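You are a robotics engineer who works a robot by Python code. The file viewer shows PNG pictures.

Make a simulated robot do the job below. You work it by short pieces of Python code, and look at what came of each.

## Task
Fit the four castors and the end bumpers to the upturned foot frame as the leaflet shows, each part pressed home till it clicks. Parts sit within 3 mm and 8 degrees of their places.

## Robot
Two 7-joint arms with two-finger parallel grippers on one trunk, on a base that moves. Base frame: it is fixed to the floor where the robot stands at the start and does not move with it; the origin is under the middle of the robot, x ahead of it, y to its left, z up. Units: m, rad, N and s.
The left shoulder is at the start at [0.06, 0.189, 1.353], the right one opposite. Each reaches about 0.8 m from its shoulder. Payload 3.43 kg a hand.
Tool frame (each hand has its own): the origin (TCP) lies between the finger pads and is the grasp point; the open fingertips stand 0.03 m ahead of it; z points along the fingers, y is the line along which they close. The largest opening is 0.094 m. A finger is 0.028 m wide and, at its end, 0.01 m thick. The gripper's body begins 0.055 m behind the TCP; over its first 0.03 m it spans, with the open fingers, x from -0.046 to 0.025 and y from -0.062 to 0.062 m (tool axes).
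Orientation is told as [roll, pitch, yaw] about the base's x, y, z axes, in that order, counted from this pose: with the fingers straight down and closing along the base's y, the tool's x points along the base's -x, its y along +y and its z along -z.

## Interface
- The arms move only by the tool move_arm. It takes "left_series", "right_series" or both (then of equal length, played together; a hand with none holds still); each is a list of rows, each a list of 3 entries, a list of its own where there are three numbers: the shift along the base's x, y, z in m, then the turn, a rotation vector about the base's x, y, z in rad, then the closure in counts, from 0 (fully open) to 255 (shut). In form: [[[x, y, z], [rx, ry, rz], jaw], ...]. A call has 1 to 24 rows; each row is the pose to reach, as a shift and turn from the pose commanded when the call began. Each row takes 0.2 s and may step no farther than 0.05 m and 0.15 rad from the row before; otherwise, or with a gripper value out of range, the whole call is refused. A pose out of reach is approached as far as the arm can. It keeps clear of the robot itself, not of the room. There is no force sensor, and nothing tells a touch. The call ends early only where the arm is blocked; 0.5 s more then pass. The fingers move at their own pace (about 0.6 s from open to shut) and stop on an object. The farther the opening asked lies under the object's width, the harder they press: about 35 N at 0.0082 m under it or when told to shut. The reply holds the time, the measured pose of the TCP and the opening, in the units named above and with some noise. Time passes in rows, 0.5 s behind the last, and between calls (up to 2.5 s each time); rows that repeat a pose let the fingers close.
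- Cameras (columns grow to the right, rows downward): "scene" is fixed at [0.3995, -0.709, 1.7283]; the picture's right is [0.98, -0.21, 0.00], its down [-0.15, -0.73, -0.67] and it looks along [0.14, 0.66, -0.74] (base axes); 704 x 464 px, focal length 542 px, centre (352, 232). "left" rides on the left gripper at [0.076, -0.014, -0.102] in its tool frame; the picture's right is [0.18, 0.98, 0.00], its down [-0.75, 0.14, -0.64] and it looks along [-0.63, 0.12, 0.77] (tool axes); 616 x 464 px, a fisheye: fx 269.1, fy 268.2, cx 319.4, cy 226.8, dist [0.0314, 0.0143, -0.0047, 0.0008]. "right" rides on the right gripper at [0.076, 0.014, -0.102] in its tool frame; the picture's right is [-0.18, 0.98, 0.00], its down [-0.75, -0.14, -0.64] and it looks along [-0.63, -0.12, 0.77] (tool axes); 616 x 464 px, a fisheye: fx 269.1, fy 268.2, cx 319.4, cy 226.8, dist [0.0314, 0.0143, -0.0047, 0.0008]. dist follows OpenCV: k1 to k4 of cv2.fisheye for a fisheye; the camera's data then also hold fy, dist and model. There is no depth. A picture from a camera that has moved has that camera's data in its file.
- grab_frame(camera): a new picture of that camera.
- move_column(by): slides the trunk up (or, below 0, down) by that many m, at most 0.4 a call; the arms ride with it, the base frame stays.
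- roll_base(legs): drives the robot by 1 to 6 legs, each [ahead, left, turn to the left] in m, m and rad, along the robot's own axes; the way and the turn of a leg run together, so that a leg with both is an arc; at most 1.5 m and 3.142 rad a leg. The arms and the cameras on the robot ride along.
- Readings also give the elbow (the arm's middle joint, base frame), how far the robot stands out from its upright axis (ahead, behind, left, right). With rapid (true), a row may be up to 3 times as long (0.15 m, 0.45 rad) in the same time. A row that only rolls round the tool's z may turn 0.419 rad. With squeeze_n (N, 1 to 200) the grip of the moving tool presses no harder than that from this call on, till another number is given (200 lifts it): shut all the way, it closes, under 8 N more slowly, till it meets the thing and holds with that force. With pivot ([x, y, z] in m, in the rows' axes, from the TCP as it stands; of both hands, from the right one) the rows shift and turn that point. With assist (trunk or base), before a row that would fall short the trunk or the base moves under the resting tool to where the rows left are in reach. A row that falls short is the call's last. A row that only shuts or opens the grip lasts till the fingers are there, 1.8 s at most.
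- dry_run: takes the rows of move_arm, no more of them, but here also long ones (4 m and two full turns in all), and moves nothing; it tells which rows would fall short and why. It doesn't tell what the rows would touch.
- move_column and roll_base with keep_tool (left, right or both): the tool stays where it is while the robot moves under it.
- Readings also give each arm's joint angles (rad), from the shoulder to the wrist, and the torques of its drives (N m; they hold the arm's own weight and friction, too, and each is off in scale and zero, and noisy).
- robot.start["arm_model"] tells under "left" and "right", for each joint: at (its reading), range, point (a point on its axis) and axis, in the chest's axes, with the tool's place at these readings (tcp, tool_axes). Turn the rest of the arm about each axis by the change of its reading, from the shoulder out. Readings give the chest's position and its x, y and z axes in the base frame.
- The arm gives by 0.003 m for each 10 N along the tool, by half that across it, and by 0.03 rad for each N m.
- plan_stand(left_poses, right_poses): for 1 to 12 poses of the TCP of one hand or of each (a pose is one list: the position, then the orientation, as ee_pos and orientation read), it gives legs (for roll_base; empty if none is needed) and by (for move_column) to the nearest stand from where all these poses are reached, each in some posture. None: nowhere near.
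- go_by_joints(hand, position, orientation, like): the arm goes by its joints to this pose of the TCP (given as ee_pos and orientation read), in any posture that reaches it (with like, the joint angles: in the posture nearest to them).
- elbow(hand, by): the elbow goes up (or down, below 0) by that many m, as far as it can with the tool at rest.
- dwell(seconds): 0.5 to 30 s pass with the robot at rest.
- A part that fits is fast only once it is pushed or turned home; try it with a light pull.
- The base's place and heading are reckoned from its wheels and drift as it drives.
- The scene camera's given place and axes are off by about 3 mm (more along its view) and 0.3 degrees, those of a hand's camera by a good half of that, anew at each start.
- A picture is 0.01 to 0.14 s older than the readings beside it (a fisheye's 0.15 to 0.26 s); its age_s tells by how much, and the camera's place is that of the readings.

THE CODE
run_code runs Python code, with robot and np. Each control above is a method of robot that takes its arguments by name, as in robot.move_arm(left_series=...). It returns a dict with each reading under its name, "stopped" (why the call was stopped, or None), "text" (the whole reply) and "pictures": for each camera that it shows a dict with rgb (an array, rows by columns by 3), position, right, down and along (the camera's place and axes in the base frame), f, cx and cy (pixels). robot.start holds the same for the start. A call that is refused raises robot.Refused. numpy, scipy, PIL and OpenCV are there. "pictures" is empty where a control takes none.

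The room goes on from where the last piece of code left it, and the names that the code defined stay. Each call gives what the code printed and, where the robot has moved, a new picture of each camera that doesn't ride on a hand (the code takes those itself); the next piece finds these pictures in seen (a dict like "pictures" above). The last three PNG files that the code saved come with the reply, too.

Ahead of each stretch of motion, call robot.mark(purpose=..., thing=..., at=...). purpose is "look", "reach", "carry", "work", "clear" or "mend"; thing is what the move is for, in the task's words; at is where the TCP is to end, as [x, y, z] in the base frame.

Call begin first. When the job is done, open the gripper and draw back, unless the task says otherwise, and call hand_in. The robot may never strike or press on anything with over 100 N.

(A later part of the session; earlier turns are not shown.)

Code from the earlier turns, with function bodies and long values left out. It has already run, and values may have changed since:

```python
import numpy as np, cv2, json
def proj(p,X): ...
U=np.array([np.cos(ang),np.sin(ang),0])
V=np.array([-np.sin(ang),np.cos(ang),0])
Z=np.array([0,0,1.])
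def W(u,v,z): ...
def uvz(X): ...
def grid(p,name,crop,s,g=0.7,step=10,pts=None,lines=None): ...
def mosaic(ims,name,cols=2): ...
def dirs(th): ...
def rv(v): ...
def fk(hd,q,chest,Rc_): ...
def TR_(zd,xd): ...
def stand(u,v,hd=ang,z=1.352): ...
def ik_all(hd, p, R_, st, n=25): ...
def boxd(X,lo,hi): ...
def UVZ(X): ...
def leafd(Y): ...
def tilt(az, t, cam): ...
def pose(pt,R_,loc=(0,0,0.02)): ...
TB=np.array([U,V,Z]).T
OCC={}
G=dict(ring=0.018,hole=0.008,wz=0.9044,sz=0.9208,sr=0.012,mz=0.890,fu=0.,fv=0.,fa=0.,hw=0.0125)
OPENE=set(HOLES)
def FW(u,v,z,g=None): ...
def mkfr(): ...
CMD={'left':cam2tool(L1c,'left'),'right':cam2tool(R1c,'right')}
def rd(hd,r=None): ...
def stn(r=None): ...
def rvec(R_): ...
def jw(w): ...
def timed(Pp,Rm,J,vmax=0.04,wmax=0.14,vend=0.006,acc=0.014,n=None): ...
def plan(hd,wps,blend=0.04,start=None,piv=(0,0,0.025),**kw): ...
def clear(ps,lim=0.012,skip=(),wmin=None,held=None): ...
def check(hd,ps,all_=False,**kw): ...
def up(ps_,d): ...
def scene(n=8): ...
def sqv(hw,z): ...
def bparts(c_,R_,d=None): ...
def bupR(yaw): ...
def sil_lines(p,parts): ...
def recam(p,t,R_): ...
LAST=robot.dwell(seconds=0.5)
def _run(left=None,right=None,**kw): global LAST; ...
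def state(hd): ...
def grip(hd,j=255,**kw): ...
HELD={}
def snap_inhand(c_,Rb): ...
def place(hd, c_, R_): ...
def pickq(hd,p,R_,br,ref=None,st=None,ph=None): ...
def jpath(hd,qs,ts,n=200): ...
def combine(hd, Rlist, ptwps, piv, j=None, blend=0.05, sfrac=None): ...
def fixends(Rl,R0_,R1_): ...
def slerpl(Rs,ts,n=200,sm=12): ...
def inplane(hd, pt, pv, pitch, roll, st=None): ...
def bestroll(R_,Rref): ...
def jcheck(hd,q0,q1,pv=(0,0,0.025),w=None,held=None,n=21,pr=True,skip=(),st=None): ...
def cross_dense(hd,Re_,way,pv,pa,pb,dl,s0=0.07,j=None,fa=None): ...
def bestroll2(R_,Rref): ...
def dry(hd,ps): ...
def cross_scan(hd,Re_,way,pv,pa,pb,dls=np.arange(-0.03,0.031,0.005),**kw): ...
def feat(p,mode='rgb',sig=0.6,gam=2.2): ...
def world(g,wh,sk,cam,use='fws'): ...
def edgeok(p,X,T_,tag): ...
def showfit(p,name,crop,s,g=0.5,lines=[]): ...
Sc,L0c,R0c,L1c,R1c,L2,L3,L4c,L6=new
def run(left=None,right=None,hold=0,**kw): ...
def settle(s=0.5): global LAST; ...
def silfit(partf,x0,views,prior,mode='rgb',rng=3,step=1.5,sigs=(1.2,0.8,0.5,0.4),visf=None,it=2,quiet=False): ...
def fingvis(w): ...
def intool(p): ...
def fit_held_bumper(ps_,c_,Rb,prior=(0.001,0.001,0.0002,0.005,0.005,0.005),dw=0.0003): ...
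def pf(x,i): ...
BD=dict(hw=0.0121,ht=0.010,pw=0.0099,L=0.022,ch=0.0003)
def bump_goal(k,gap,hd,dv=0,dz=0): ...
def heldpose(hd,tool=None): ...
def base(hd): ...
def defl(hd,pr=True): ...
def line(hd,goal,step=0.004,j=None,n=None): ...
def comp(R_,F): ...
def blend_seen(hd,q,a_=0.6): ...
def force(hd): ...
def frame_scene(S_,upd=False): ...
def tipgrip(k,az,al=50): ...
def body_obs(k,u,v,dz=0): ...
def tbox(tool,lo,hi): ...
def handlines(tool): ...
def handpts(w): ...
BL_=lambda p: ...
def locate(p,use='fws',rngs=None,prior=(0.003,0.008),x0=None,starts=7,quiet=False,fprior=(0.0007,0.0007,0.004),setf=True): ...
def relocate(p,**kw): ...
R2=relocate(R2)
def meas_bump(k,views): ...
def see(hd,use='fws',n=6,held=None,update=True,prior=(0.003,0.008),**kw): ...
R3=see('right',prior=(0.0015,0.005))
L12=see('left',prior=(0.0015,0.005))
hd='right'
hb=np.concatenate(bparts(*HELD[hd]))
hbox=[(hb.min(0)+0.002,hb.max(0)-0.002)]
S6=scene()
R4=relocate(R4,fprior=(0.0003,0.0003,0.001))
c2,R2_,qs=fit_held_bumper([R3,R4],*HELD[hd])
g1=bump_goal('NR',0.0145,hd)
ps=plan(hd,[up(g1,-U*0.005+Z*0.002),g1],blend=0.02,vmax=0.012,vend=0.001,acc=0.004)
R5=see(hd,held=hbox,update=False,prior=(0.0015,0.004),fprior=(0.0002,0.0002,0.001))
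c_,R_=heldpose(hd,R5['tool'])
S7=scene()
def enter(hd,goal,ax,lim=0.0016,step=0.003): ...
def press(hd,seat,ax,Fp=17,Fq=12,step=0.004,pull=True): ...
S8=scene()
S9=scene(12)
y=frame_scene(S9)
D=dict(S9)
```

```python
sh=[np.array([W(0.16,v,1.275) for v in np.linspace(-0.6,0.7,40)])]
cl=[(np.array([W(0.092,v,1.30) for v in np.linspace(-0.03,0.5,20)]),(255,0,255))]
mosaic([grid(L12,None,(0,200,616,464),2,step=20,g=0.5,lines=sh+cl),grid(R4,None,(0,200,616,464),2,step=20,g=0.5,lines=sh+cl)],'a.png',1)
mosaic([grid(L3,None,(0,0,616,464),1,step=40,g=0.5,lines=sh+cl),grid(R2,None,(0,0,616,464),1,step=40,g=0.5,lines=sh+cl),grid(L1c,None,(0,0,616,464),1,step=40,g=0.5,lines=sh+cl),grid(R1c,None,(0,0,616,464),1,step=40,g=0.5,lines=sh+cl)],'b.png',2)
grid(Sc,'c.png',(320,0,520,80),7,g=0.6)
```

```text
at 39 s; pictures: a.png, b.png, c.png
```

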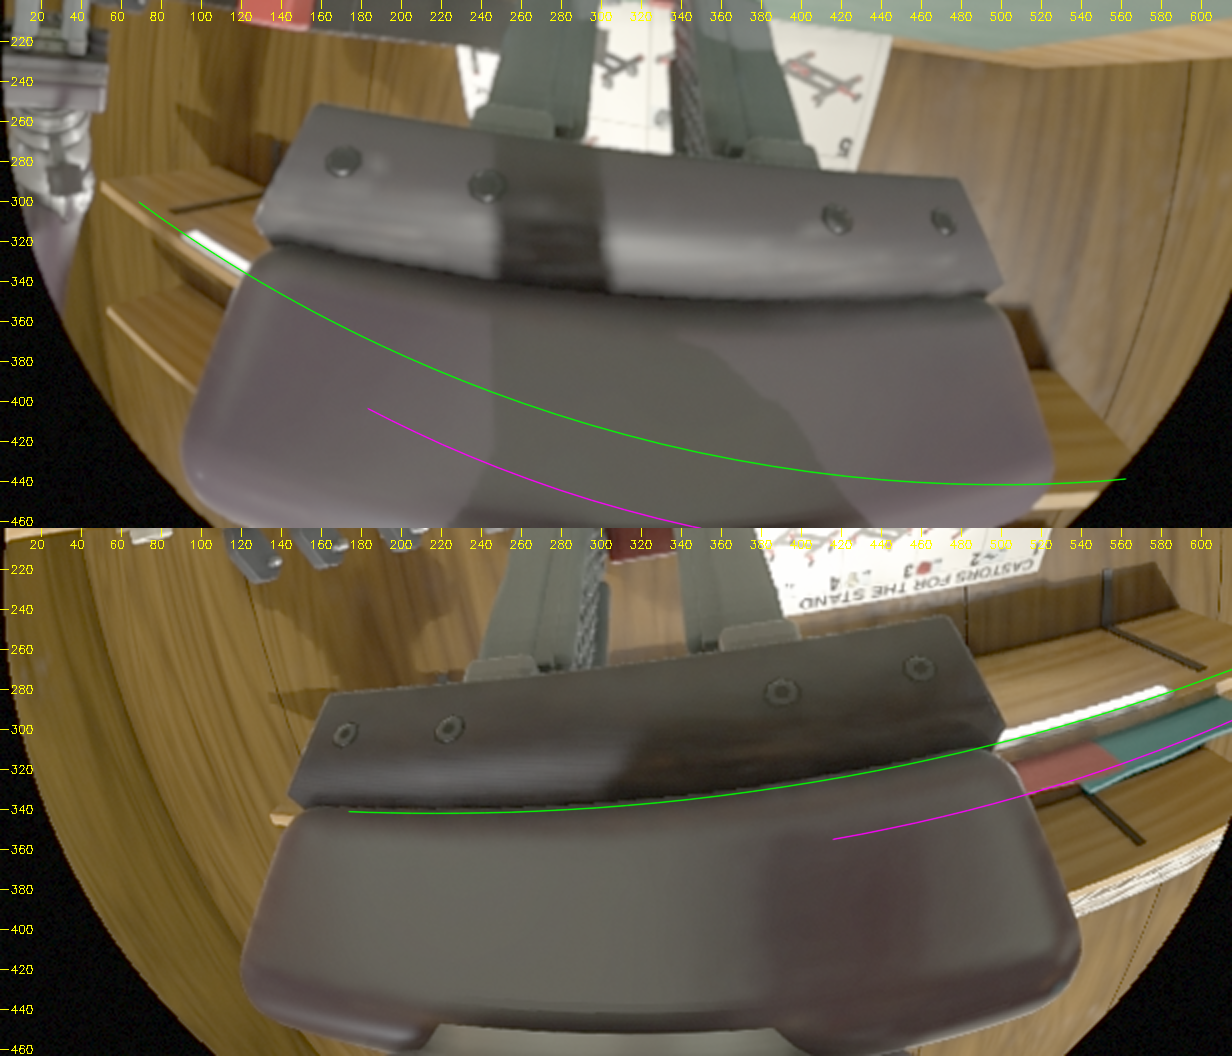

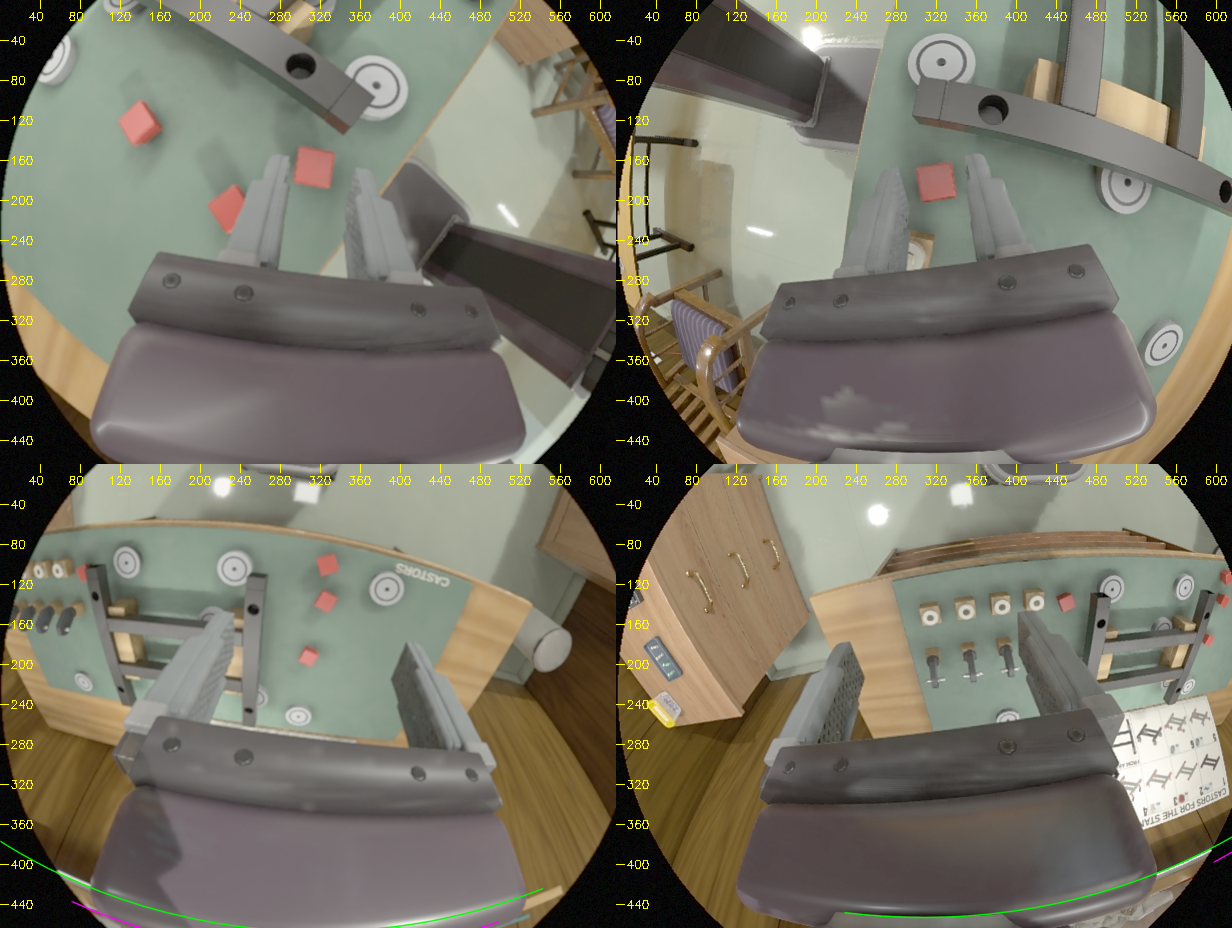

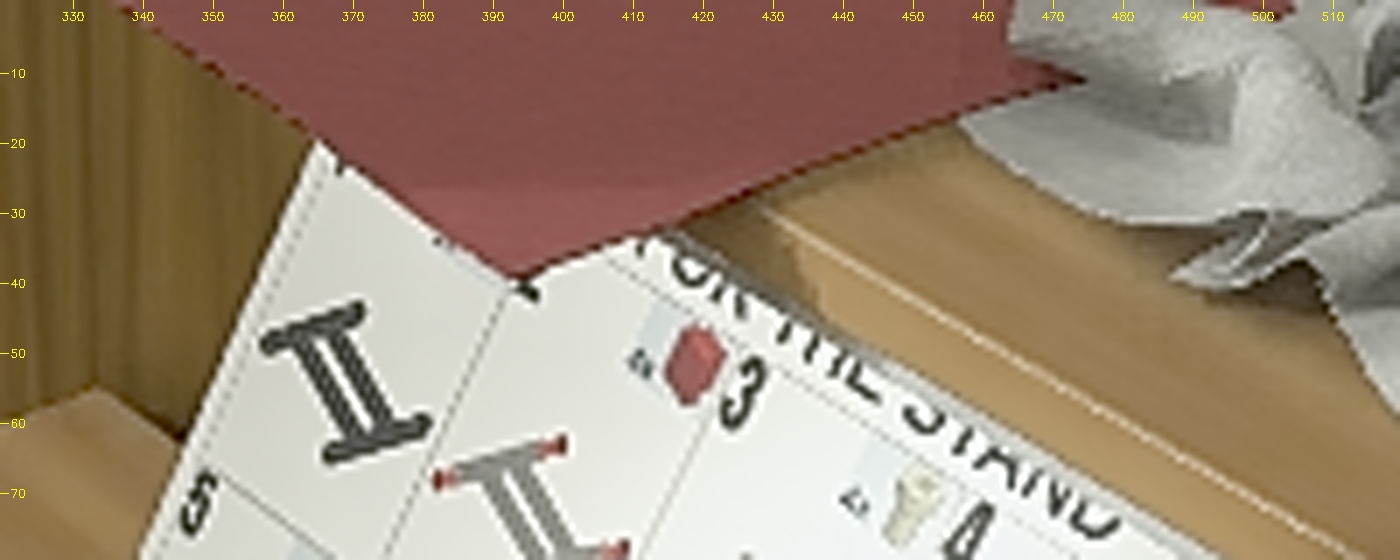

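```python
def armclear(hd,q,st):
    tcp,Rt,Pn,Ax=fk(hd,q,*st)
    fa=Pn[5]+Ax[4]*(0.27 if hd=='left' else -0.27)
    X=np.r_[np.linspace(Pn[2],Pn[3],5),np.linspace(fa,Pn[5],12),np.linspace(Pn[5],tcp-0.1*Rt[:,2],4)]
    r=np.r_[[0.055]*5,np.linspace(0.05,0.042,12),[0.04]*4];Y=UVZ(X)
    sh=(boxd(Y,[0.148,-1,1.268],[0.5,1,1.36])-r).min();cl=(boxd(Y,[0.075,-0.06,1.298],[0.5,0.8,1.36])-r).min()
    lf=(leafd(Y)-r).min()
    ch=(boxd((X[5:]-st[0])@st[1],[-0.15,-0.25,-0.29],[0.10,0.25,-0.08])-r[5:]).min()
    return dict(shelf=sh,cloth=cl,leaf=lf,chest=ch)
def rep2(nm,hd,p,R_,st):
    o=ik_all(hd,p,R_,st);s=''
    for br in(1,-1):
        oo=[t for t in o if t[1][5]*br>0]
        if not oo: continue
        cs=[armclear(hd,t[1],st) for t in oo];b_=max(oo,key=lambda t:t[0])
        s+=' | %+d ph %d..%d mg %.2f w(%.1f %.1f %.1f)'%(br,min(k[2] for k in oo),max(k[2] for k in oo),b_[0],*b_[1][4:])+''.join(' %s %.0f..%.0f'%(k,1e3*min(c_[k] for c_ in cs),1e3*max(c_[k] for c_ in cs)) for k in cs[0] if min(c_[k] for c_ in cs)<0.04)
    print(' ',nm,hd[0],s or 'NONE')
for su,sv,sz in((-0.43,0.05,1.355),(-0.43,0.05,1.27),(-0.46,0.06,1.27)):
    st=stand(su,sv,z=sz);print('==',su,sv,sz)
    for hd_,v in(('left',0.13),('right',-0.13)):
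        for zz in(0.933,0.975): rep2('far bumper %.3f'%zz,hd_,*pose(W(0.175,v,zz),tilt(0,15,-1),(0.01,0,0.02)),st)
    rep2('setdown c','left',*pose(W(-0.15,0.0,0.905),tilt(150,30.5,1),(0,0,0.028)),st)
    rep2('regrip c','right',*pose(W(-0.15,0.0,0.905),tilt(-30,24.5,-1),(0.01,0,0.02)),st)
    rep2('pick b3','left',*tipgrip('b3',-17.6),st)
    rep2('setdown b3','left',*pose(W(-0.1,0.23,0.905),tilt(180,30.5,1),(0,0,0.028)),st)
    for t in(0,15):
        rep2('FL sock %d'%t,'right',*pose(W(0.095,0.13,0.99),tilt(0,t,-1),(0,0,0.028)),st)
        rep2('FL body %d'%t,'right',*pose(W(0.10,0.13,1.0),tilt(0,t,-1),(0,0,0.028)),st)
        rep2('FR body %d'%t,'right',*pose(W(0.10,-0.13,1.0),tilt(0,t,-1),(0,0,0.028)),st)
        rep2('s1 %d'%t,'right',*pose(W(-0.13,-0.235,0.915),tilt(0,t,-1),(0,0,0.028)),st)
        rep2('NR sock %d'%t,'right',*pose(W(-0.095,-0.13,0.96),tilt(0,t,-1),(0,0,0.028)),st)
```

```text
== -0.43 0.05 1.355
  far bumper 0.933 l  | +1 ph 127..142 mg 0.55 w(-0.1 0.4 0.3) cloth 0..38
  far bumper 0.975 l  | +1 ph 125..142 mg 0.51 w(-0.1 0.4 0.3) shelf 18..30 cloth -23..10
  far bumper 0.933 r  | +1 ph 127..145 mg 0.61 w(-0.0 0.3 0.0) cloth 36..65
  far bumper 0.975 r  | +1 ph 125..145 mg 0.58 w(-0.0 0.3 0.0) shelf 17..30 cloth 27..45
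  setdown c l  | +1 ph 157..160 mg 0.08 w(0.1 0.9 0.1)
  regrip c r  | +1 ph 185..205 mg 0.40 w(-2.3 0.6 -2.5) | -1 ph 180..205 mg 0.87 w(0.9 -0.6 0.6)
  pick b3 l  | -1 ph 187..212 mg 0.73 w(-0.4 -1.3 -0.2)
  setdown b3 l  | +1 ph 157..172 mg 0.30 w(0.0 0.7 0.0) cloth 35..81
  FL sock 0 r  | +1 ph 127..132 mg 0.13 w(0.0 0.8 0.5) shelf 28..28 cloth -7..-1
  FL body 0 r  | +1 ph 127..130 mg 0.09 w(0.0 0.9 0.5) shelf 18..18 cloth -14..-11
  FR body 0 r  | +1 ph 127..150 mg 0.42 w(0.0 0.5 0.0) shelf 18..18 cloth 27..36
  s1 0 r  | +1 ph 172..177 mg 0.25 w(0.0 0.0 -0.4) | -1 ph 182..197 mg 0.85 w(-0.0 -0.2 -0.4)
  NR sock 0 r  | +1 ph 165..177 mg 0.54 w(0.0 0.0 0.0) | -1 ph 182..192 mg 0.80 w(-0.0 -0.0 0.0)
  FL sock 15 r  | +1 ph 125..147 mg 0.54 w(-0.4 0.4 0.9) cloth 32..47 | -1 ph 137..147 mg 0.12 w(2.7 -0.4 -2.2) cloth 32..39
  FL body 15 r  | +1 ph 125..145 mg 0.55 w(-0.4 0.4 0.9) cloth 24..36 | -1 ph 137..145 mg 0.08 w(2.8 -0.4 -2.2) cloth 24..30
  FR body 15 r  | +1 ph 135..162 mg 0.84 w(-0.1 0.1 0.1)
  s1 15 r  | +1 ph 187..190 mg 0.03 w(2.8 0.4 3.0) | -1 ph 185..210 mg 0.72 w(-0.2 -0.6 -0.3)
  NR sock 15 r  | -1 ph 177..205 mg 0.70 w(0.0 -0.5 0.0)
== -0.43 0.05 1.27
  far bumper 0.933 l  | +1 ph 119..140 mg 0.51 w(-0.1 0.4 0.3) cloth 6..54
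  far bumper 0.975 l  | +1 ph 117..137 mg 0.47 w(-0.1 0.5 0.3) shelf 22..33 cloth -13..23
  far bumper 0.933 r  | +1 ph 122..142 mg 0.57 w(-0.0 0.4 0.0) cloth 39..73
  far bumper 0.975 r  | +1 ph 117..140 mg 0.52 w(-0.0 0.4 0.0) shelf 21..33 cloth 31..53
  setdown c l  | +1 ph 157..157 mg 0.04 w(0.1 0.9 0.1)
  regrip c r  | +1 ph 172..200 mg 0.40 w(-2.3 0.6 -2.5) | -1 ph 172..200 mg 0.72 w(1.1 -0.5 0.4)
  pick b3 l  | -1 ph 185..212 mg 0.73 w(-0.4 -1.2 -0.2)
  setdown b3 l  | +1 ph 157..167 mg 0.21 w(0.0 0.8 0.0)
  FL sock 0 r  | +1 ph 127..127 mg 0.04 w(0.0 0.9 0.5) shelf 28..28 cloth -1..-1
  FL body 0 r NONE
  FR body 0 r  | +1 ph 127..142 mg 0.31 w(0.0 0.7 0.0) shelf 18..18 cloth 29..36
  s1 0 r  | +1 ph 162..177 mg 0.60 w(0.0 0.0 -0.4) | -1 ph 182..192 mg 0.68 w(-0.0 -0.0 -0.4)
  NR sock 0 r  | +1 ph 155..177 mg 0.62 w(0.0 0.1 0.0) | -1 ph 182..182 mg 0.20 w(-0.0 -0.0 0.0)
  FL sock 15 r  | +1 ph 117..140 mg 0.46 w(-0.3 0.5 0.8) cloth 38..50 | -1 ph 137..140 mg 0.02 w(2.8 -0.5 -2.3) cloth 37..39
  FL body 15 r  | +1 ph 115..137 mg 0.42 w(-0.3 0.5 0.8) cloth 30..40 | -1 ph 137..137 mg 0.00 w(2.9 -0.5 -2.3) cloth 30..30
  FR body 15 r  | +1 ph 127..152 mg 0.74 w(-0.0 0.2 0.0)
  s1 15 r  | +1 ph 175..190 mg 0.07 w(2.4 0.2 -2.9) | -1 ph 175..205 mg 0.61 w(-0.3 -0.4 -0.2)
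  NR sock 15 r  | -1 ph 167..195 mg 0.53 w(0.0 -0.3 0.0)
== -0.46 0.06 1.27
  far bumper 0.933 l  | +1 ph 115..132 mg 0.38 w(-0.1 0.6 0.3) cloth 25..64
  far bumper 0.975 l  | +1 ph 112..130 mg 0.34 w(-0.1 0.6 0.3) shelf 28..35 cloth 1..31
  far bumper 0.933 r  | +1 ph 117..135 mg 0.44 w(0.0 0.5 -0.0)
  far bumper 0.975 r  | +1 ph 115..132 mg 0.39 w(0.0 0.6 -0.0) shelf 27..34 cloth 36..55
  setdown c l NONE
  regrip c r  | +1 ph 170..197 mg 0.35 w(-2.3 0.6 -2.7) | -1 ph 170..197 mg 0.76 w(1.0 -0.5 0.3)
  pick b3 l  | -1 ph 180..207 mg 0.76 w(-0.3 -1.2 -0.1)
  setdown b3 l  | +1 ph 157..162 mg 0.12 w(0.0 0.8 0.0)
  FL sock 0 r NONE
  FL body 0 r NONE
  FR body 0 r  | +1 ph 127..135 mg 0.17 w(0.0 0.8 -0.0) shelf 18..18 cloth 31..35
  s1 0 r  | +1 ph 157..177 mg 0.77 w(0.0 0.1 -0.4) | -1 ph 182..185 mg 0.53 w(-0.0 -0.0 -0.4)
  NR sock 0 r  | +1 ph 150..175 mg 0.72 w(0.0 0.2 -0.0)
  FL sock 15 r  | +1 ph 115..135 mg 0.39 w(-0.2 0.6 0.7)
  FL body 15 r  | +1 ph 112..135 mg 0.39 w(-0.2 0.6 0.7) cloth 33..40
  FR body 15 r  | +1 ph 119..147 mg 0.65 w(0.0 0.3 -0.0)
  s1 15 r  | +1 ph 167..190 mg 0.18 w(2.3 0.2 -2.8) | -1 ph 167..197 mg 0.68 w(-0.4 -0.3 -0.1)
  NR sock 15 r  | +1 ph 160..165 mg 0.19 w(1.6 0.0 -1.6) | -1 ph 165..190 mg 0.57 w(-0.0 -0.2 0.0)
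at 39 s; pictures: none, as the robot has not moved
```

```python
OPENE.discard('NR');OCC['bNR']=([-0.15,-0.142,0.921],[-0.14,-0.118,0.945]);HELD.pop('right')
print(uvz(stn()[0]),np.degrees(np.arctan2(stn()[1][1,0],stn()[1][0,0])))
stB=(stn()[0]+0.12*stn()[1][:,0],stn()[1])
def shifted(ps,d): return [(p+d,R_,j) for p,R_,j in ps]
p0,R0_=CMD['right'];p0=p0+defl('right',False)*0
# right: back off, up, and toward the pose it will regrip in
Rw=tilt(-10,40,-1)
psR=plan('right',[(p0-U*0.02+Z*0.004,R0_),pose(W(-0.21,-0.15,0.985),rv(0.6*rvec(Rw@R0_.T))@R0_),pose(W(-0.22,-0.17,1.02),Rw)],start=(p0,R0_,jw(0.04)),vend=0.01)
check('right',psR);print('after roll',clear(shifted(psR[-1:],U*0.06)+shifted(psR[-1:],U*0.12),0.05))
hbL=np.concatenate(bparts(*HELD['left']));pL,RL=CMD['left']
RLw=tilt(-20,38,-1);cL=heldpose('left')[0]
psL=plan('left',[(pL+Z*0.02,RL),pose(W(-0.2,0.2,1.0),RLw,HELD['left'][0])],vend=0.01)
check('left',psL,wmin=0.0238,held=hbL);print('after roll',clear(shifted(psL[-1:],U*0.06)+shifted(psL[-1:],U*0.12),0.05,wmin=0.0238,held=hbL))
```

```text
[-0.5495  0.045   1.3553] 24.851843439219305
right rows 5 q_end [ 0.02  0.62  1.04  2.07  0.1  -1.28  0.09] maxerr 0.0000 0.000 {'chest': 0.03} {}
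  dry: right hand would fall short: row 3, 4, 5 (row 3: the arm would meet the robot's body; short by 0.011 m and 0.035 rad; the last pose is in reach with the trunk moved by -0.1 m; with assist the robot looks for a place from which the rows are in reach)
after roll {}
left rows 5 q_end [ 0.08  0.97  0.53  2.28 -0.27 -1.26 -0.26] maxerr 0.0000 0.000 {} {}
  dry: every row is in reach
after roll {}
at 39 s; pictures: scene
```

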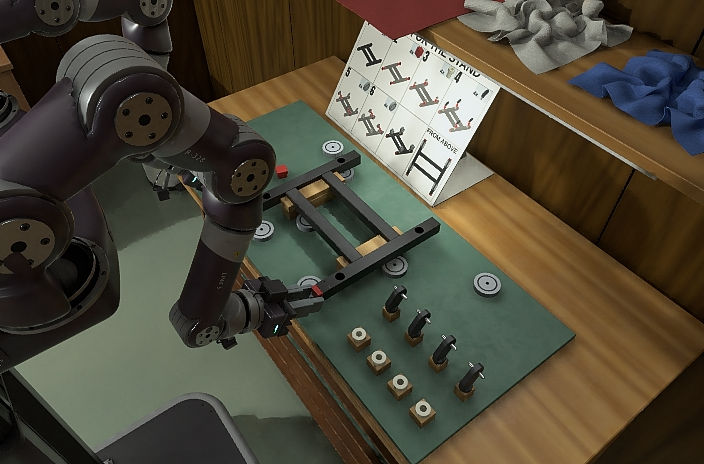

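```python
Rw=tilt(-15,26,-1)
psR=plan('right',[(p0-U*0.006+Z*0.012,R0_),pose(W(-0.175,-0.145,0.98),rv(0.6*rvec(Rw@R0_.T))@R0_),pose(W(-0.2,-0.16,1.0),Rw)],start=(p0,R0_,jw(0.04)),vend=0.01)
check('right',psR);print('after roll',clear(shifted(psR[-1:],U*0.06)+shifted(psR[-1:],U*0.12),0.05))
if dry('right',psR).startswith('every') and not clear(psR,0.005):
    robot.mark(purpose='clear',thing='end bumper',at=psR[-1][0].tolist())
    grip('right',jw(0.04))
    run(left=psL,right=psR)
    robot.mark(purpose='carry',thing='end bumper',at=W(-0.15,0.01,0.93).tolist())
    prev=LAST
    LAST=robot.roll_base(legs=[[0.12,0,0]]);print(LAST['stopped'],LAST['robot x, y, heading'],LAST['clock']);STAND=2
    for hd in CMD:
        a_,Ra=rd(hd,prev);b_,Rb=rd(hd);CMD[hd]=(CMD[hd][0]+b_-a_,Rb@Ra.T@CMD[hd][1]);state(hd)
    settle()
    L13=see('left',prior=(0.005,0.012),held=[(hbL.min(0),hbL.max(0))],fprior=(0.0003,0.0003,0.002));R6=see('right',prior=(0.005,0.012),fprior=(0.0003,0.0003,0.002))
    showfit(L13,'a.png',(0,0,616,300),2);showfit(R6,'b.png',(0,0,616,300),2)
```

```text
right rows 7 q_end [-0.04  0.6   0.86  2.02  0.19 -0.78  0.14] maxerr 0.0000 0.000 {'chest': 0.049} {'fing-bNR': (7.0, 0)}
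  dry: every row is in reach
after roll {'fing-t-1': (39.9, 1), 'fing-bNR': (39.9, 0), 'fing-x-1': (47.1, 1), 'fing-c1p': (43.7, 1)}
right t=39.8 uvz [-0.1782 -0.1347  0.9401] read-cmd mm [-0.2 -2.9 -0.3] mrad [-4.  2.  1.] w 0.0397 q [-0.06  1.13  1.16  1.39  0.05 -1.58  0.04] chest z 1.3551
left t=42.3 uvz [-0.2137  0.2045  1.0224] read-cmd mm [ 1.1 -0.2 -0.7] mrad [ 1. -3. -6.] w 0.0238 q [ 0.08  1.1   0.32  2.4  -0.27 -1.31 -0.28] chest z 1.3551
right t=42.3 uvz [-0.2091 -0.1609  1.0157] read-cmd mm [-0.6 -3.2 -2.3] mrad [-3.  0. -3.] w 0.0397 q [-0.03  0.57  0.91  1.98  0.19 -0.77  0.13] chest z 1.3551
None [0.1193, -0.0919, 0.447] 44.2
left t=44.2 uvz [-0.0947  0.2059  1.0227] read-cmd mm [ 1.1 -0.2 -0.7] mrad [ 1. -3. -6.] w 0.0238 q [ 0.08  1.1   0.33  2.4  -0.27 -1.31 -0.29] chest z 1.3573
right t=44.2 uvz [-0.0885 -0.1593  1.0166] read-cmd mm [-0.6 -3.2 -2.3] mrad [-3.  0. -3.] w 0.0397 q [-0.03  0.57  0.92  1.98  0.19 -0.78  0.13] chest z 1.3573
  locate bot 59/59 end 19/20 hole 28/28 top 158/192 w1 6/6 w1o 9/9 w2 22/22 w2o 19/19 w3 16/16 w4 17/17 w5 14/14 w5o 11/12 xbot 43/48 xtop 133/145 | med 0.18 sd [0.13 0.14 0.16 0.52 0.58 0.59] frame [-0.14 -0.27  1.72]
  seen-cmd mm [ 1.39  0.54 -0.94] mrad [ 3. -2. -4.] | seen-read [-0.5  1.   0.3] [1. 1. 2.]
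  locate bot 9/9 end 8/10 hole 48/56 s1 24/24 s2 24/24 s3 24/24 s4 24/24 top 53/60 w3 8/8 w3o 12/12 w5 4/4 w5b 7/7 w5o 4/4 w7o 5/5 w8 29/29 xbot 43/43 xtop 116/131 | med 0.15 sd [0.11 0.12 0.09 0.34 0.77 0.59] frame [-0.58  0.22  0.17]
  seen-cmd mm [-2.19 -1.84 -2.19] mrad [-2. -2. -2.] | seen-read [-0.7  1.2  0.3] [ 1. -4.  0.]
at 45 s; pictures: scene, a.png, b.png
```

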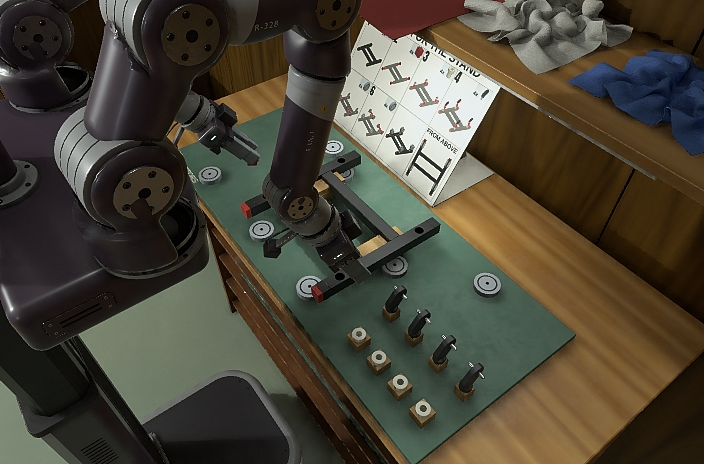

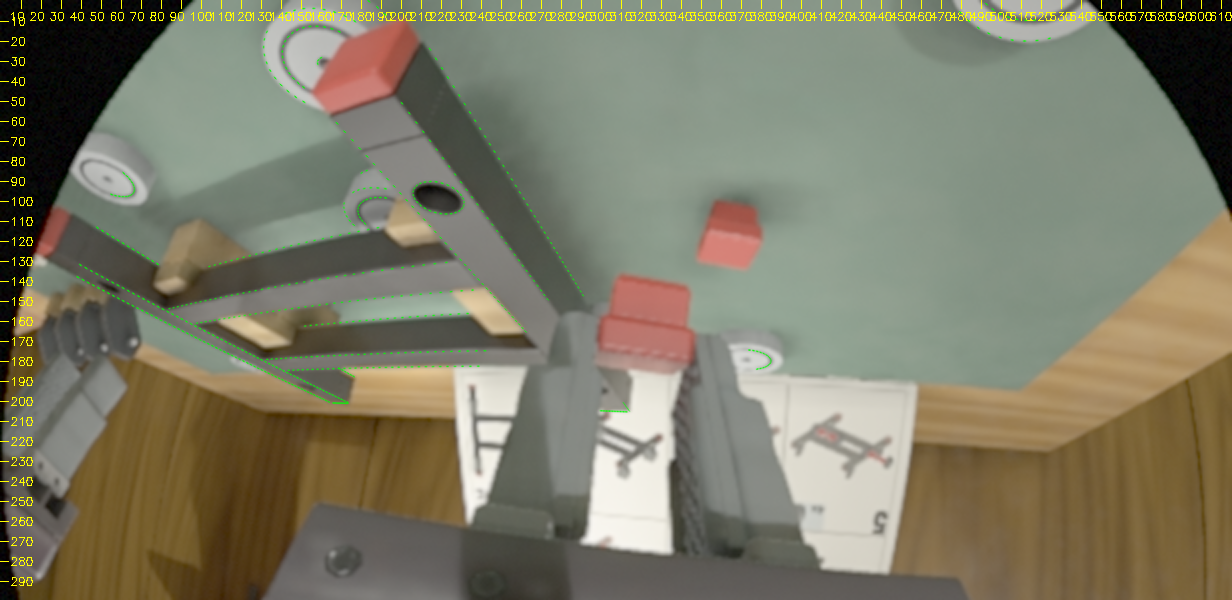

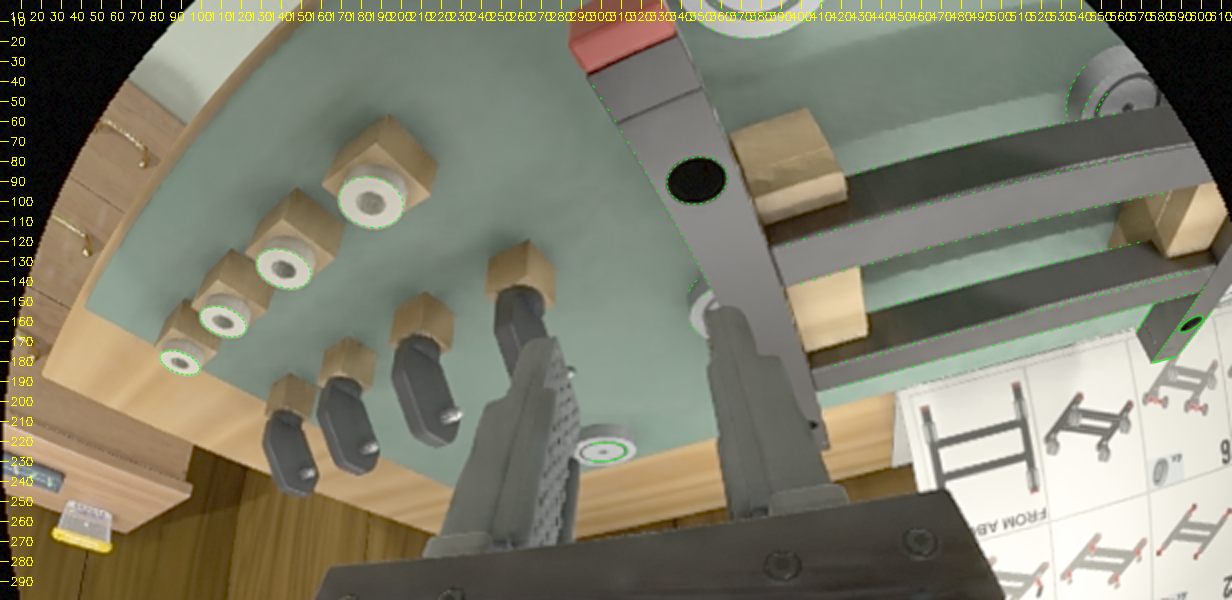

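```python
G['fu'],G['fv'],G['fa']=-0.0003,0.0,0.002
MZ=0.8922
def lieR(azp,tl=9.5):
    a_=dirs(azp)[0];t=np.radians(tl);return TR_(np.cos(t)*a_-np.sin(t)*Z,Z)
def lie_pose(u,v,azp,tl=9.5,dz=0.0):
    R_=lieR(azp,tl);zmin=np.concatenate(bparts(np.zeros(3),R_))[:,2].min();return W(u,v,MZ-zmin+dz),R_
def place_sym(hd,c_,R_,ref=None):
    cands=[place(hd,c_,R_@rv([0,0,a_])) for a_ in np.arange(4)*np.pi/2];return min(cands,key=lambda g:g[1][2,2])
def shoulder(hd): st=stn();return st[0]+st[1]@np.array([0.0585,0.1888*(1 if hd=='left' else -1),0])
def armpts(hd,q):
    tcp,Rt,Pn,Ax=fk(hd,q,*stn());X=np.r_[np.linspace(Pn[2],Pn[3],4),np.linspace(Pn[3],Pn[5],8),np.linspace(Pn[5],tcp-0.11*Rt[:,2],3),[tcp+Rt@np.array(v) for v in([0,0.03,-0.08],[0,-0.03,-0.08],[-0.025,0,-0.08],[0.087,0,-0.105],[0,0.025,-0.03],[0,-0.025,-0.03],[0,0.02,0.015],[0,-0.02,0.015])]]
    return X,np.r_[[0.055]*4,[0.048]*8,[0.04]*3,0.035,0.035,0.03,0.033,0.025,0.025,0.02,0.02]
def armarm(qL,qR):
    A,ra=armpts('left',qL);B,rb=armpts('right',qR);return (np.linalg.norm(A[:,None]-B[None],axis=2)-ra[:,None]-rb[None]).min()
def auto_cross(hd,Re_,way,pv,opts,j=None,s0=0.07,**kw):
    best=None;dls=np.arange(-0.03,0.031,0.0075)
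    for pa,pb in opts:
        ok=[]
        for dl in dls:
            ps=timed(*cross_dense(hd,Re_,way,pv,pa,pb,dl,s0,j),vend=0.003,wmax=0.145,**kw);ok.append(dry(hd,ps).startswith('every'))
        sc=[min([abs(i-k) for k in range(-2,len(dls)+2) if k in(-2,len(dls)+1) or (0<=k<len(dls) and not ok[k])]) for i in range(len(dls))];i=int(np.argmax(sc))
        print('  ',pa,pb,len(ps),''.join('+' if o else '.' for o in ok))
        val=min(sc[i],3)-0.1*len(ps)
        if sc[i]>0 and (best is None or val>best[0]): best=(val,pa,pb,dls[i])
    if best is None: return None
    print('  use',best);return timed(*cross_dense(hd,Re_,way,pv,*best[1:],s0,j),vend=0.003,wmax=0.145,**kw)
hd='left';d=shoulder(hd)-W(-0.155,0.02,0);azp=np.arctan2(d@V,d@U);print(np.degrees(azp))
LB=lie_pose(-0.155,0.02,azp,dz=0.0005);gs=place_sym(hd,*LB);print(uvz(gs[0]),gs[1][:,2]@TB);rep2('set',hd,*gs,stn())
print(clear([(*gs,jw(0.034))],0.02))
pv=HELD[hd][0];p0=heldpose(hd)[0];p1=LB[0]+Z*0.012
way=[(0.45,W(-0.13,0.1,0.995)),(0.8,p1+Z*0.03+V*0.006),(1,p1)]
ps=auto_cross(hd,gs[1],way,pv,[(30,-5),(25,-15),(20,-25)],s0=0.01)
print(clear(ps,0.02,wmin=0.0238,held=hbL));qe=pickq(hd,*ps[-1][:2],1);print(qe,armarm(qe,np.array(LAST['right_joint angles'])))
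```

```text
135.15619148665562
[-0.1442  0.0084  0.9292] [-0.3598  0.3547 -0.863 ]
  set l  | +1 ph 157..162 mg 0.13 w(0.0 0.8 -0.0)
{'fing-mat': (5.6, 0), 'fing-w2': (19.8, 0)}
   30 -5 11 ..++++...
   25 -15 11 ...+++...
   20 -25 11 ..+++++..
  use (1.9, 20, -25, np.float64(0.0))
{'held-mat': (14.2, 10), 'fing-mat': (17.6, 10)}
[-0.7882  1.2942  0.2838  1.2581  0.001   0.8338 -0.005 ] -0.005750132655145915
at 45 s; pictures: scene
```

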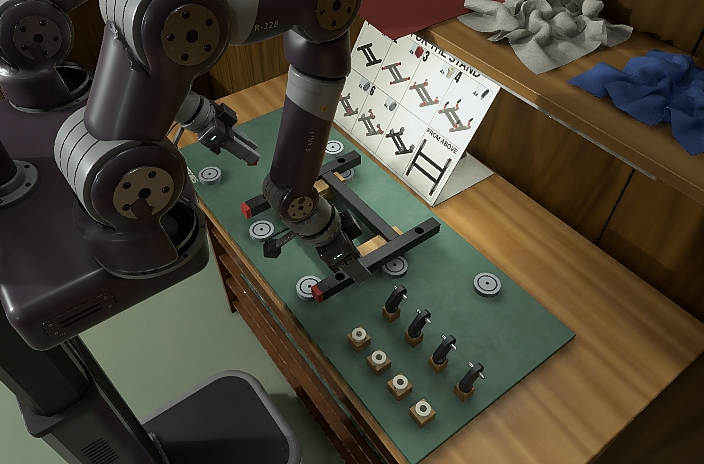

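```python
def regrip_pose(c_,R_,lean=25,dep=0.017,gap=0.001):
    # bumper frame (origin outer face, z plug); up = side that ends on top
    ax=R_[:,2];upv=max([s*R_[:,i] for i in(0,1) for s in(1,-1)],key=lambda v:v[2]);t=np.radians(lean)
    zd=-np.cos(t)*upv-np.sin(t)*ax;Rt=TR_(zd,ax)
    cor=c_+ax*(BD['ht']-gap-dep*np.tan(t))+upv*(BD['hw']-dep)
    return pose(cor,Rt,(0.014,0,0.03))
qR=np.array(LAST['right_joint angles'])
for (u,v,azd,tl) in((-0.125,0.015,150,17),(-0.125,0.015,165,17),(-0.13,0.02,160,15),(-0.135,0.025,165,17)):
    LB=lie_pose(u,v,np.radians(azd),tl,dz=0.0005);gs=place_sym('left',*LB);print(u,v,azd,tl,clear([(*gs,jw(0.034))],0.02));rep2('set','left',*gs,stn())
    qe=pickq('left',*gs,1)
    if qe is not None: print('   arm-arm',armarm(qe,qR))
    g_=regrip_pose(*lie_pose(u,v,np.radians(azd)));rep2('regrip','right',*g_,stn());print('   ',clear([(*g_,jw(0.038))],0.02))
```

```text
-0.125 0.015 150 17 {'fing-mat': (9.6, 0)}
  set l  | +1 ph 150..165 mg 0.30 w(0.1 0.7 0.1)
   arm-arm 0.035089834461860966
  regrip r  | +1 ph 175..200 mg 0.30 w(-2.0 0.7 -2.7) | -1 ph 175..200 mg 0.89 w(1.2 -0.6 0.4)
    {'fing-mat': (10.3, 0)}
-0.125 0.015 165 17 {'fing-mat': (9.6, 0)}
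  set l  | +1 ph 147..165 mg 0.31 w(0.2 0.6 0.1)
   arm-arm 0.05247450455724933
  regrip r  | +1 ph 185..207 mg 0.23 w(-2.2 0.7 -2.8) | -1 ph 180..207 mg 0.86 w(0.9 -0.8 0.5) chest 40..45
    {'fing-mat': (10.3, 0), 'fing-w2': (19.4, 0)}
-0.13 0.02 160 15 {'fing-mat': (8.5, 0), 'fing-w2': (17.3, 0)}
  set l  | +1 ph 150..165 mg 0.27 w(0.2 0.7 0.1)
   arm-arm 0.05248840190929595
  regrip r  | +1 ph 185..202 mg 0.26 w(-2.1 0.7 -2.7) | -1 ph 177..202 mg 0.89 w(1.0 -0.7 0.5) chest 34..44
    {'fing-mat': (10.3, 0), 'fing-w2': (16.6, 0)}
-0.135 0.025 165 17 {'fing-mat': (9.6, 0), 'fing-w2': (13.0, 0)}
  set l  | +1 ph 147..167 mg 0.35 w(0.2 0.6 0.1)
   arm-arm 0.0606004247834903
  regrip r  | +1 ph 185..205 mg 0.24 w(-2.2 0.7 -2.8) chest 36..36 | -1 ph 180..205 mg 0.83 w(0.9 -0.8 0.5) chest 30..35
    {'fing-mat': (10.3, 0), 'fing-w2': (11.2, 0)}
at 45 s; pictures: none, as the robot has not moved
```

```python
hd='left';LB=lie_pose(-0.122,0.01,np.radians(160),16,dz=0.0);gs=place_sym(hd,*LB);p1=LB[0]+Z*0.006
way=[(0.45,W(-0.115,0.1,0.995)),(0.8,p1+Z*0.035+V*0.008),(1,p1)]
ps=auto_cross(hd,gs[1],way,pv,[(25,-5),(20,-15),(15,-18)],s0=0.01)
print(clear(ps,0.02,wmin=0.0238,held=hbL));qe=pickq(hd,*ps[-1][:2],1);print(qe,armarm(qe,qR))
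robot.mark(purpose='carry',thing='end bumper',at=gs[0].tolist())
run(left=ps);settle()
L14=see(hd,held=[(hbL.min(0),hbL.max(0))],prior=(0.003,0.01),fprior=(0.0003,0.0003,0.002))
c_,R_=heldpose(hd);print(uvz(c_),'lowest',np.concatenate(bparts(c_,R_))[:,2].min())
showfit(L14,'a.png',(0,0,616,300),2,lines=sil_lines(L14,bparts(c_,R_)))
```

```text
25 -5 10 ...+++...
   20 -15 10 ....++...
   15 -18 10 ..++++...
  use (1.0, 25, -5, np.float64(0.0))
{'held-mat': (7.7, 9), 'fing-mat': (14.6, 9)}
[-0.6558  1.3009  0.2223  1.3129  0.186   0.7114  0.1308] 0.04313110069922579
left t=47.8 uvz [-0.1079  0.0059  0.9373] read-cmd mm [ 1.9  0.9 -0.9] mrad [-4.  0. -4.] w 0.0238 q [-0.65  1.42 -0.04  1.48  0.19  0.69  0.11] chest z 1.3546
  locate bot 20/20 hole 25/28 s1 5/5 top 62/64 w1b 4/4 w2 52/52 w2o 20/20 w3 52/52 w3o 17/17 | med 0.11 sd [0.08 0.11 0.06 1.15 1.53 0.56] frame [-0.09 -0.04  2.26]
  seen-cmd mm [ 2.25  1.55 -1.11] mrad [-4. -2. -7.] | seen-read [ 0.   1.1 -0.2] [ 1. -2. -3.]
[-0.1197  0.0116  0.9126] lowest 0.896997939023875
at 48 s; pictures: scene, a.png
```

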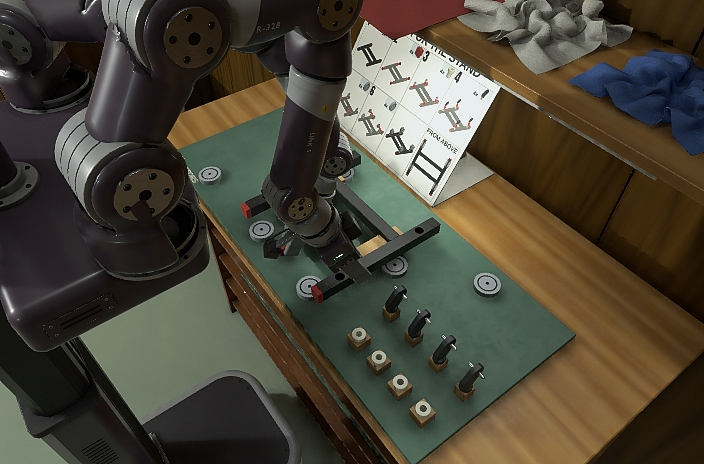

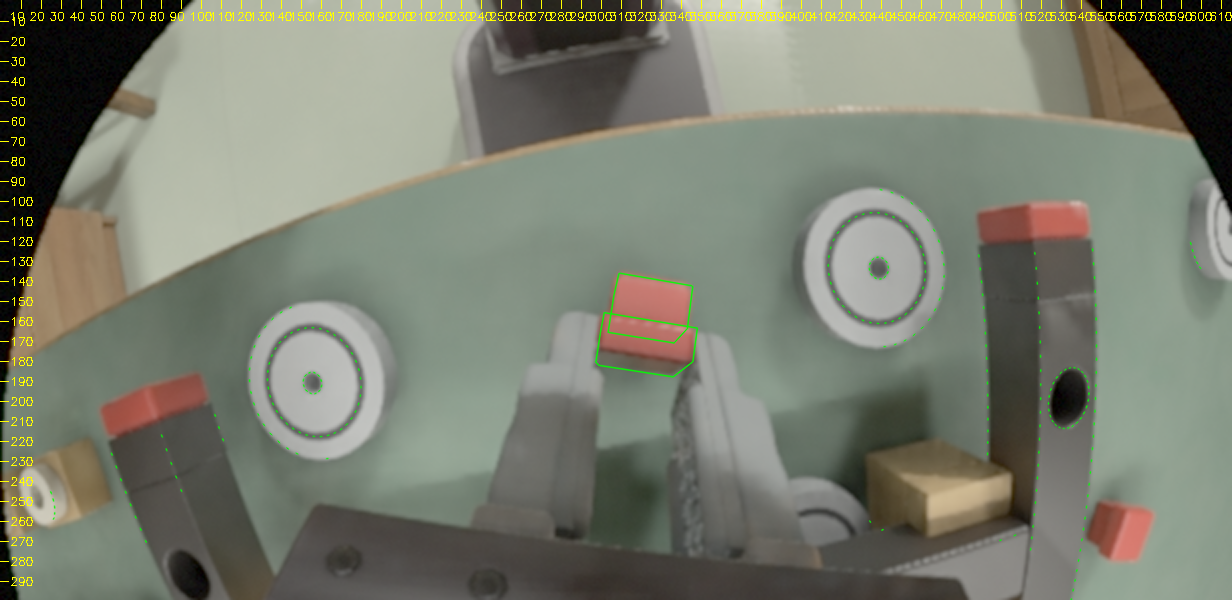

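```python
run(left=line(hd,up(CMD[hd],-Z*0.0048),0.003));c_,R_=heldpose(hd)
robot.mark(purpose='clear',thing='end bumper',at=CMD[hd][0].tolist())
grip(hd,jw(0.038));HELD.pop(hd)
L15=see(hd,prior=(0.002,0.006),fprior=(0.0003,0.0003,0.002))
def meas_lie(x0,views,prior=(0.003,0.003,0.1,0.06)):
    y=silfit(lambda x,i:bparts(*lie_pose(x[0],x[1],x[2],np.degrees(abs(x[3])))),x0,views,prior,rng=5);print('lying',y[:2],np.degrees(y[2:]));return y
LYR=meas_lie([*uvz(c_)[:2],np.arctan2(R_[:,2]@V,R_[:,2]@U),np.radians(9.5)],[L15])
grid(L15,'a.png',(270,110,370,210),9,lines=sil_lines(L15,bparts(*lie_pose(*LYR[:3],np.degrees(LYR[3])))))
```

```text
left t=48.9 uvz [-0.109   0.0039  0.9331] read-cmd mm [-1.3 -2.6  0.7] mrad [-1.  2.  3.] w 0.0238 q [-0.65  1.43 -0.04  1.47  0.2   0.69  0.11] chest z 1.3546
left t=49.5 uvz [-0.1081  0.0034  0.932 ] read-cmd mm [-0.4 -3.1 -0.4] mrad [-1.  5.  4.] w 0.0378 q [-0.65  1.44 -0.04  1.47  0.2   0.69  0.11] chest z 1.3546
  locate bot 20/20 hole 24/28 top 64/67 w2 52/52 w2o 20/20 w3 52/52 w3o 15/15 | med 0.11 sd [0.1  0.14 0.06 1.43 1.89 0.57] frame [ 0.01 -0.1   1.45]
  seen-cmd mm [-1.29 -1.28 -0.75] mrad [2. 4. 0.] | seen-read [-0.8  1.8 -0.4] [ 2. -2. -4.]
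  sil 76/98 med 0.24 sd [0.06 0.07 4.74 9.97]
lying [-0.1157  0.0083] [160.565   19.4697]
at 50 s; pictures: scene, a.png
```

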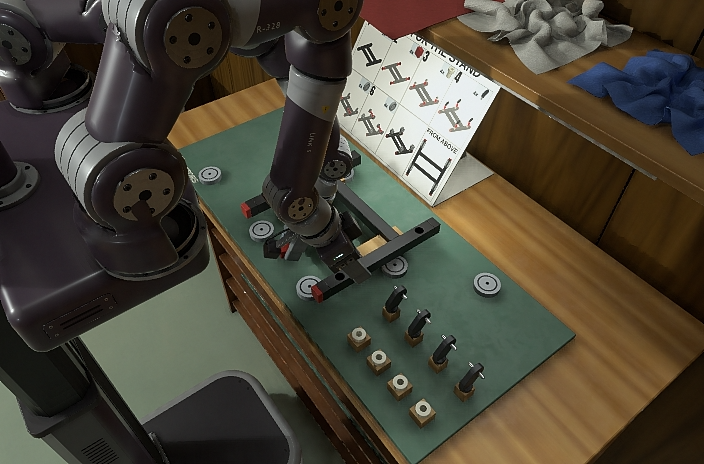

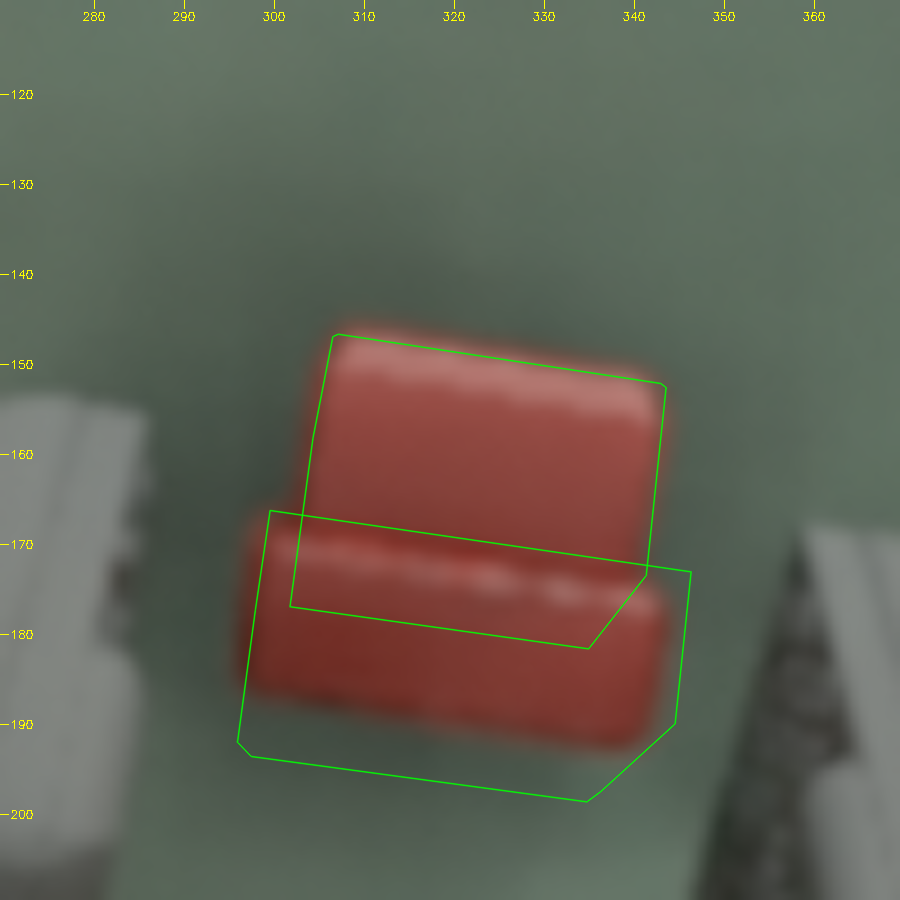

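```python
R7=see('right',prior=(0.002,0.006),fprior=(0.0003,0.0003,0.002))
def meas_lie(x0,views,prior=(0.003,0.003,0.1,0.01)):
    y=silfit(lambda x,i:bparts(*lie_pose(x[0],x[1],x[2],np.degrees(x[3]))),x0,views,prior,rng=5);print('lying',y[:2],np.degrees(y[2:]));return y
ims=[]
for tl in(0,9):
    y=meas_lie([-0.1175,0.009,LYR[2],np.radians(tl)],[L15]);ims.append(grid(L15,None,(280,130,360,210),8,lines=sil_lines(L15,bparts(*lie_pose(*y[:3],np.degrees(y[3]))))))
    if tl==0: LYR=y
print(proj(R7,W(*LYR[:2],0.9)))
mosaic(ims,'a.png')
```

```text
locate end 0/9 hole 28/37 s1 24/24 s2 24/24 s3 24/24 s4 24/24 top 28/40 w3 8/8 w3o 12/12 w5o 1/4 w8 30/30 xbot 25/29 xtop 71/78 | med 0.20 sd [0.12 0.14 0.13 0.51 0.91 0.65] frame [-0.34  0.2  -0.37]
  seen-cmd mm [-0.11 -0.92  0.07] mrad [2. 0. 0.] | seen-read [-0.7  1.4  0.5] [ 1. -3.  0.]
  sil 49/97 med 0.41 sd [0.1  0.09 5.97 9.38]
lying [-0.1185  0.008 ] [155.0522   0.5729]
  sil 68/99 med 0.39 sd [0.08 0.08 5.55 8.51]
lying [-0.1167  0.0077] [157.4858   9.9392]
[520.4664 -26.2715]
at 50 s; pictures: a.png
```

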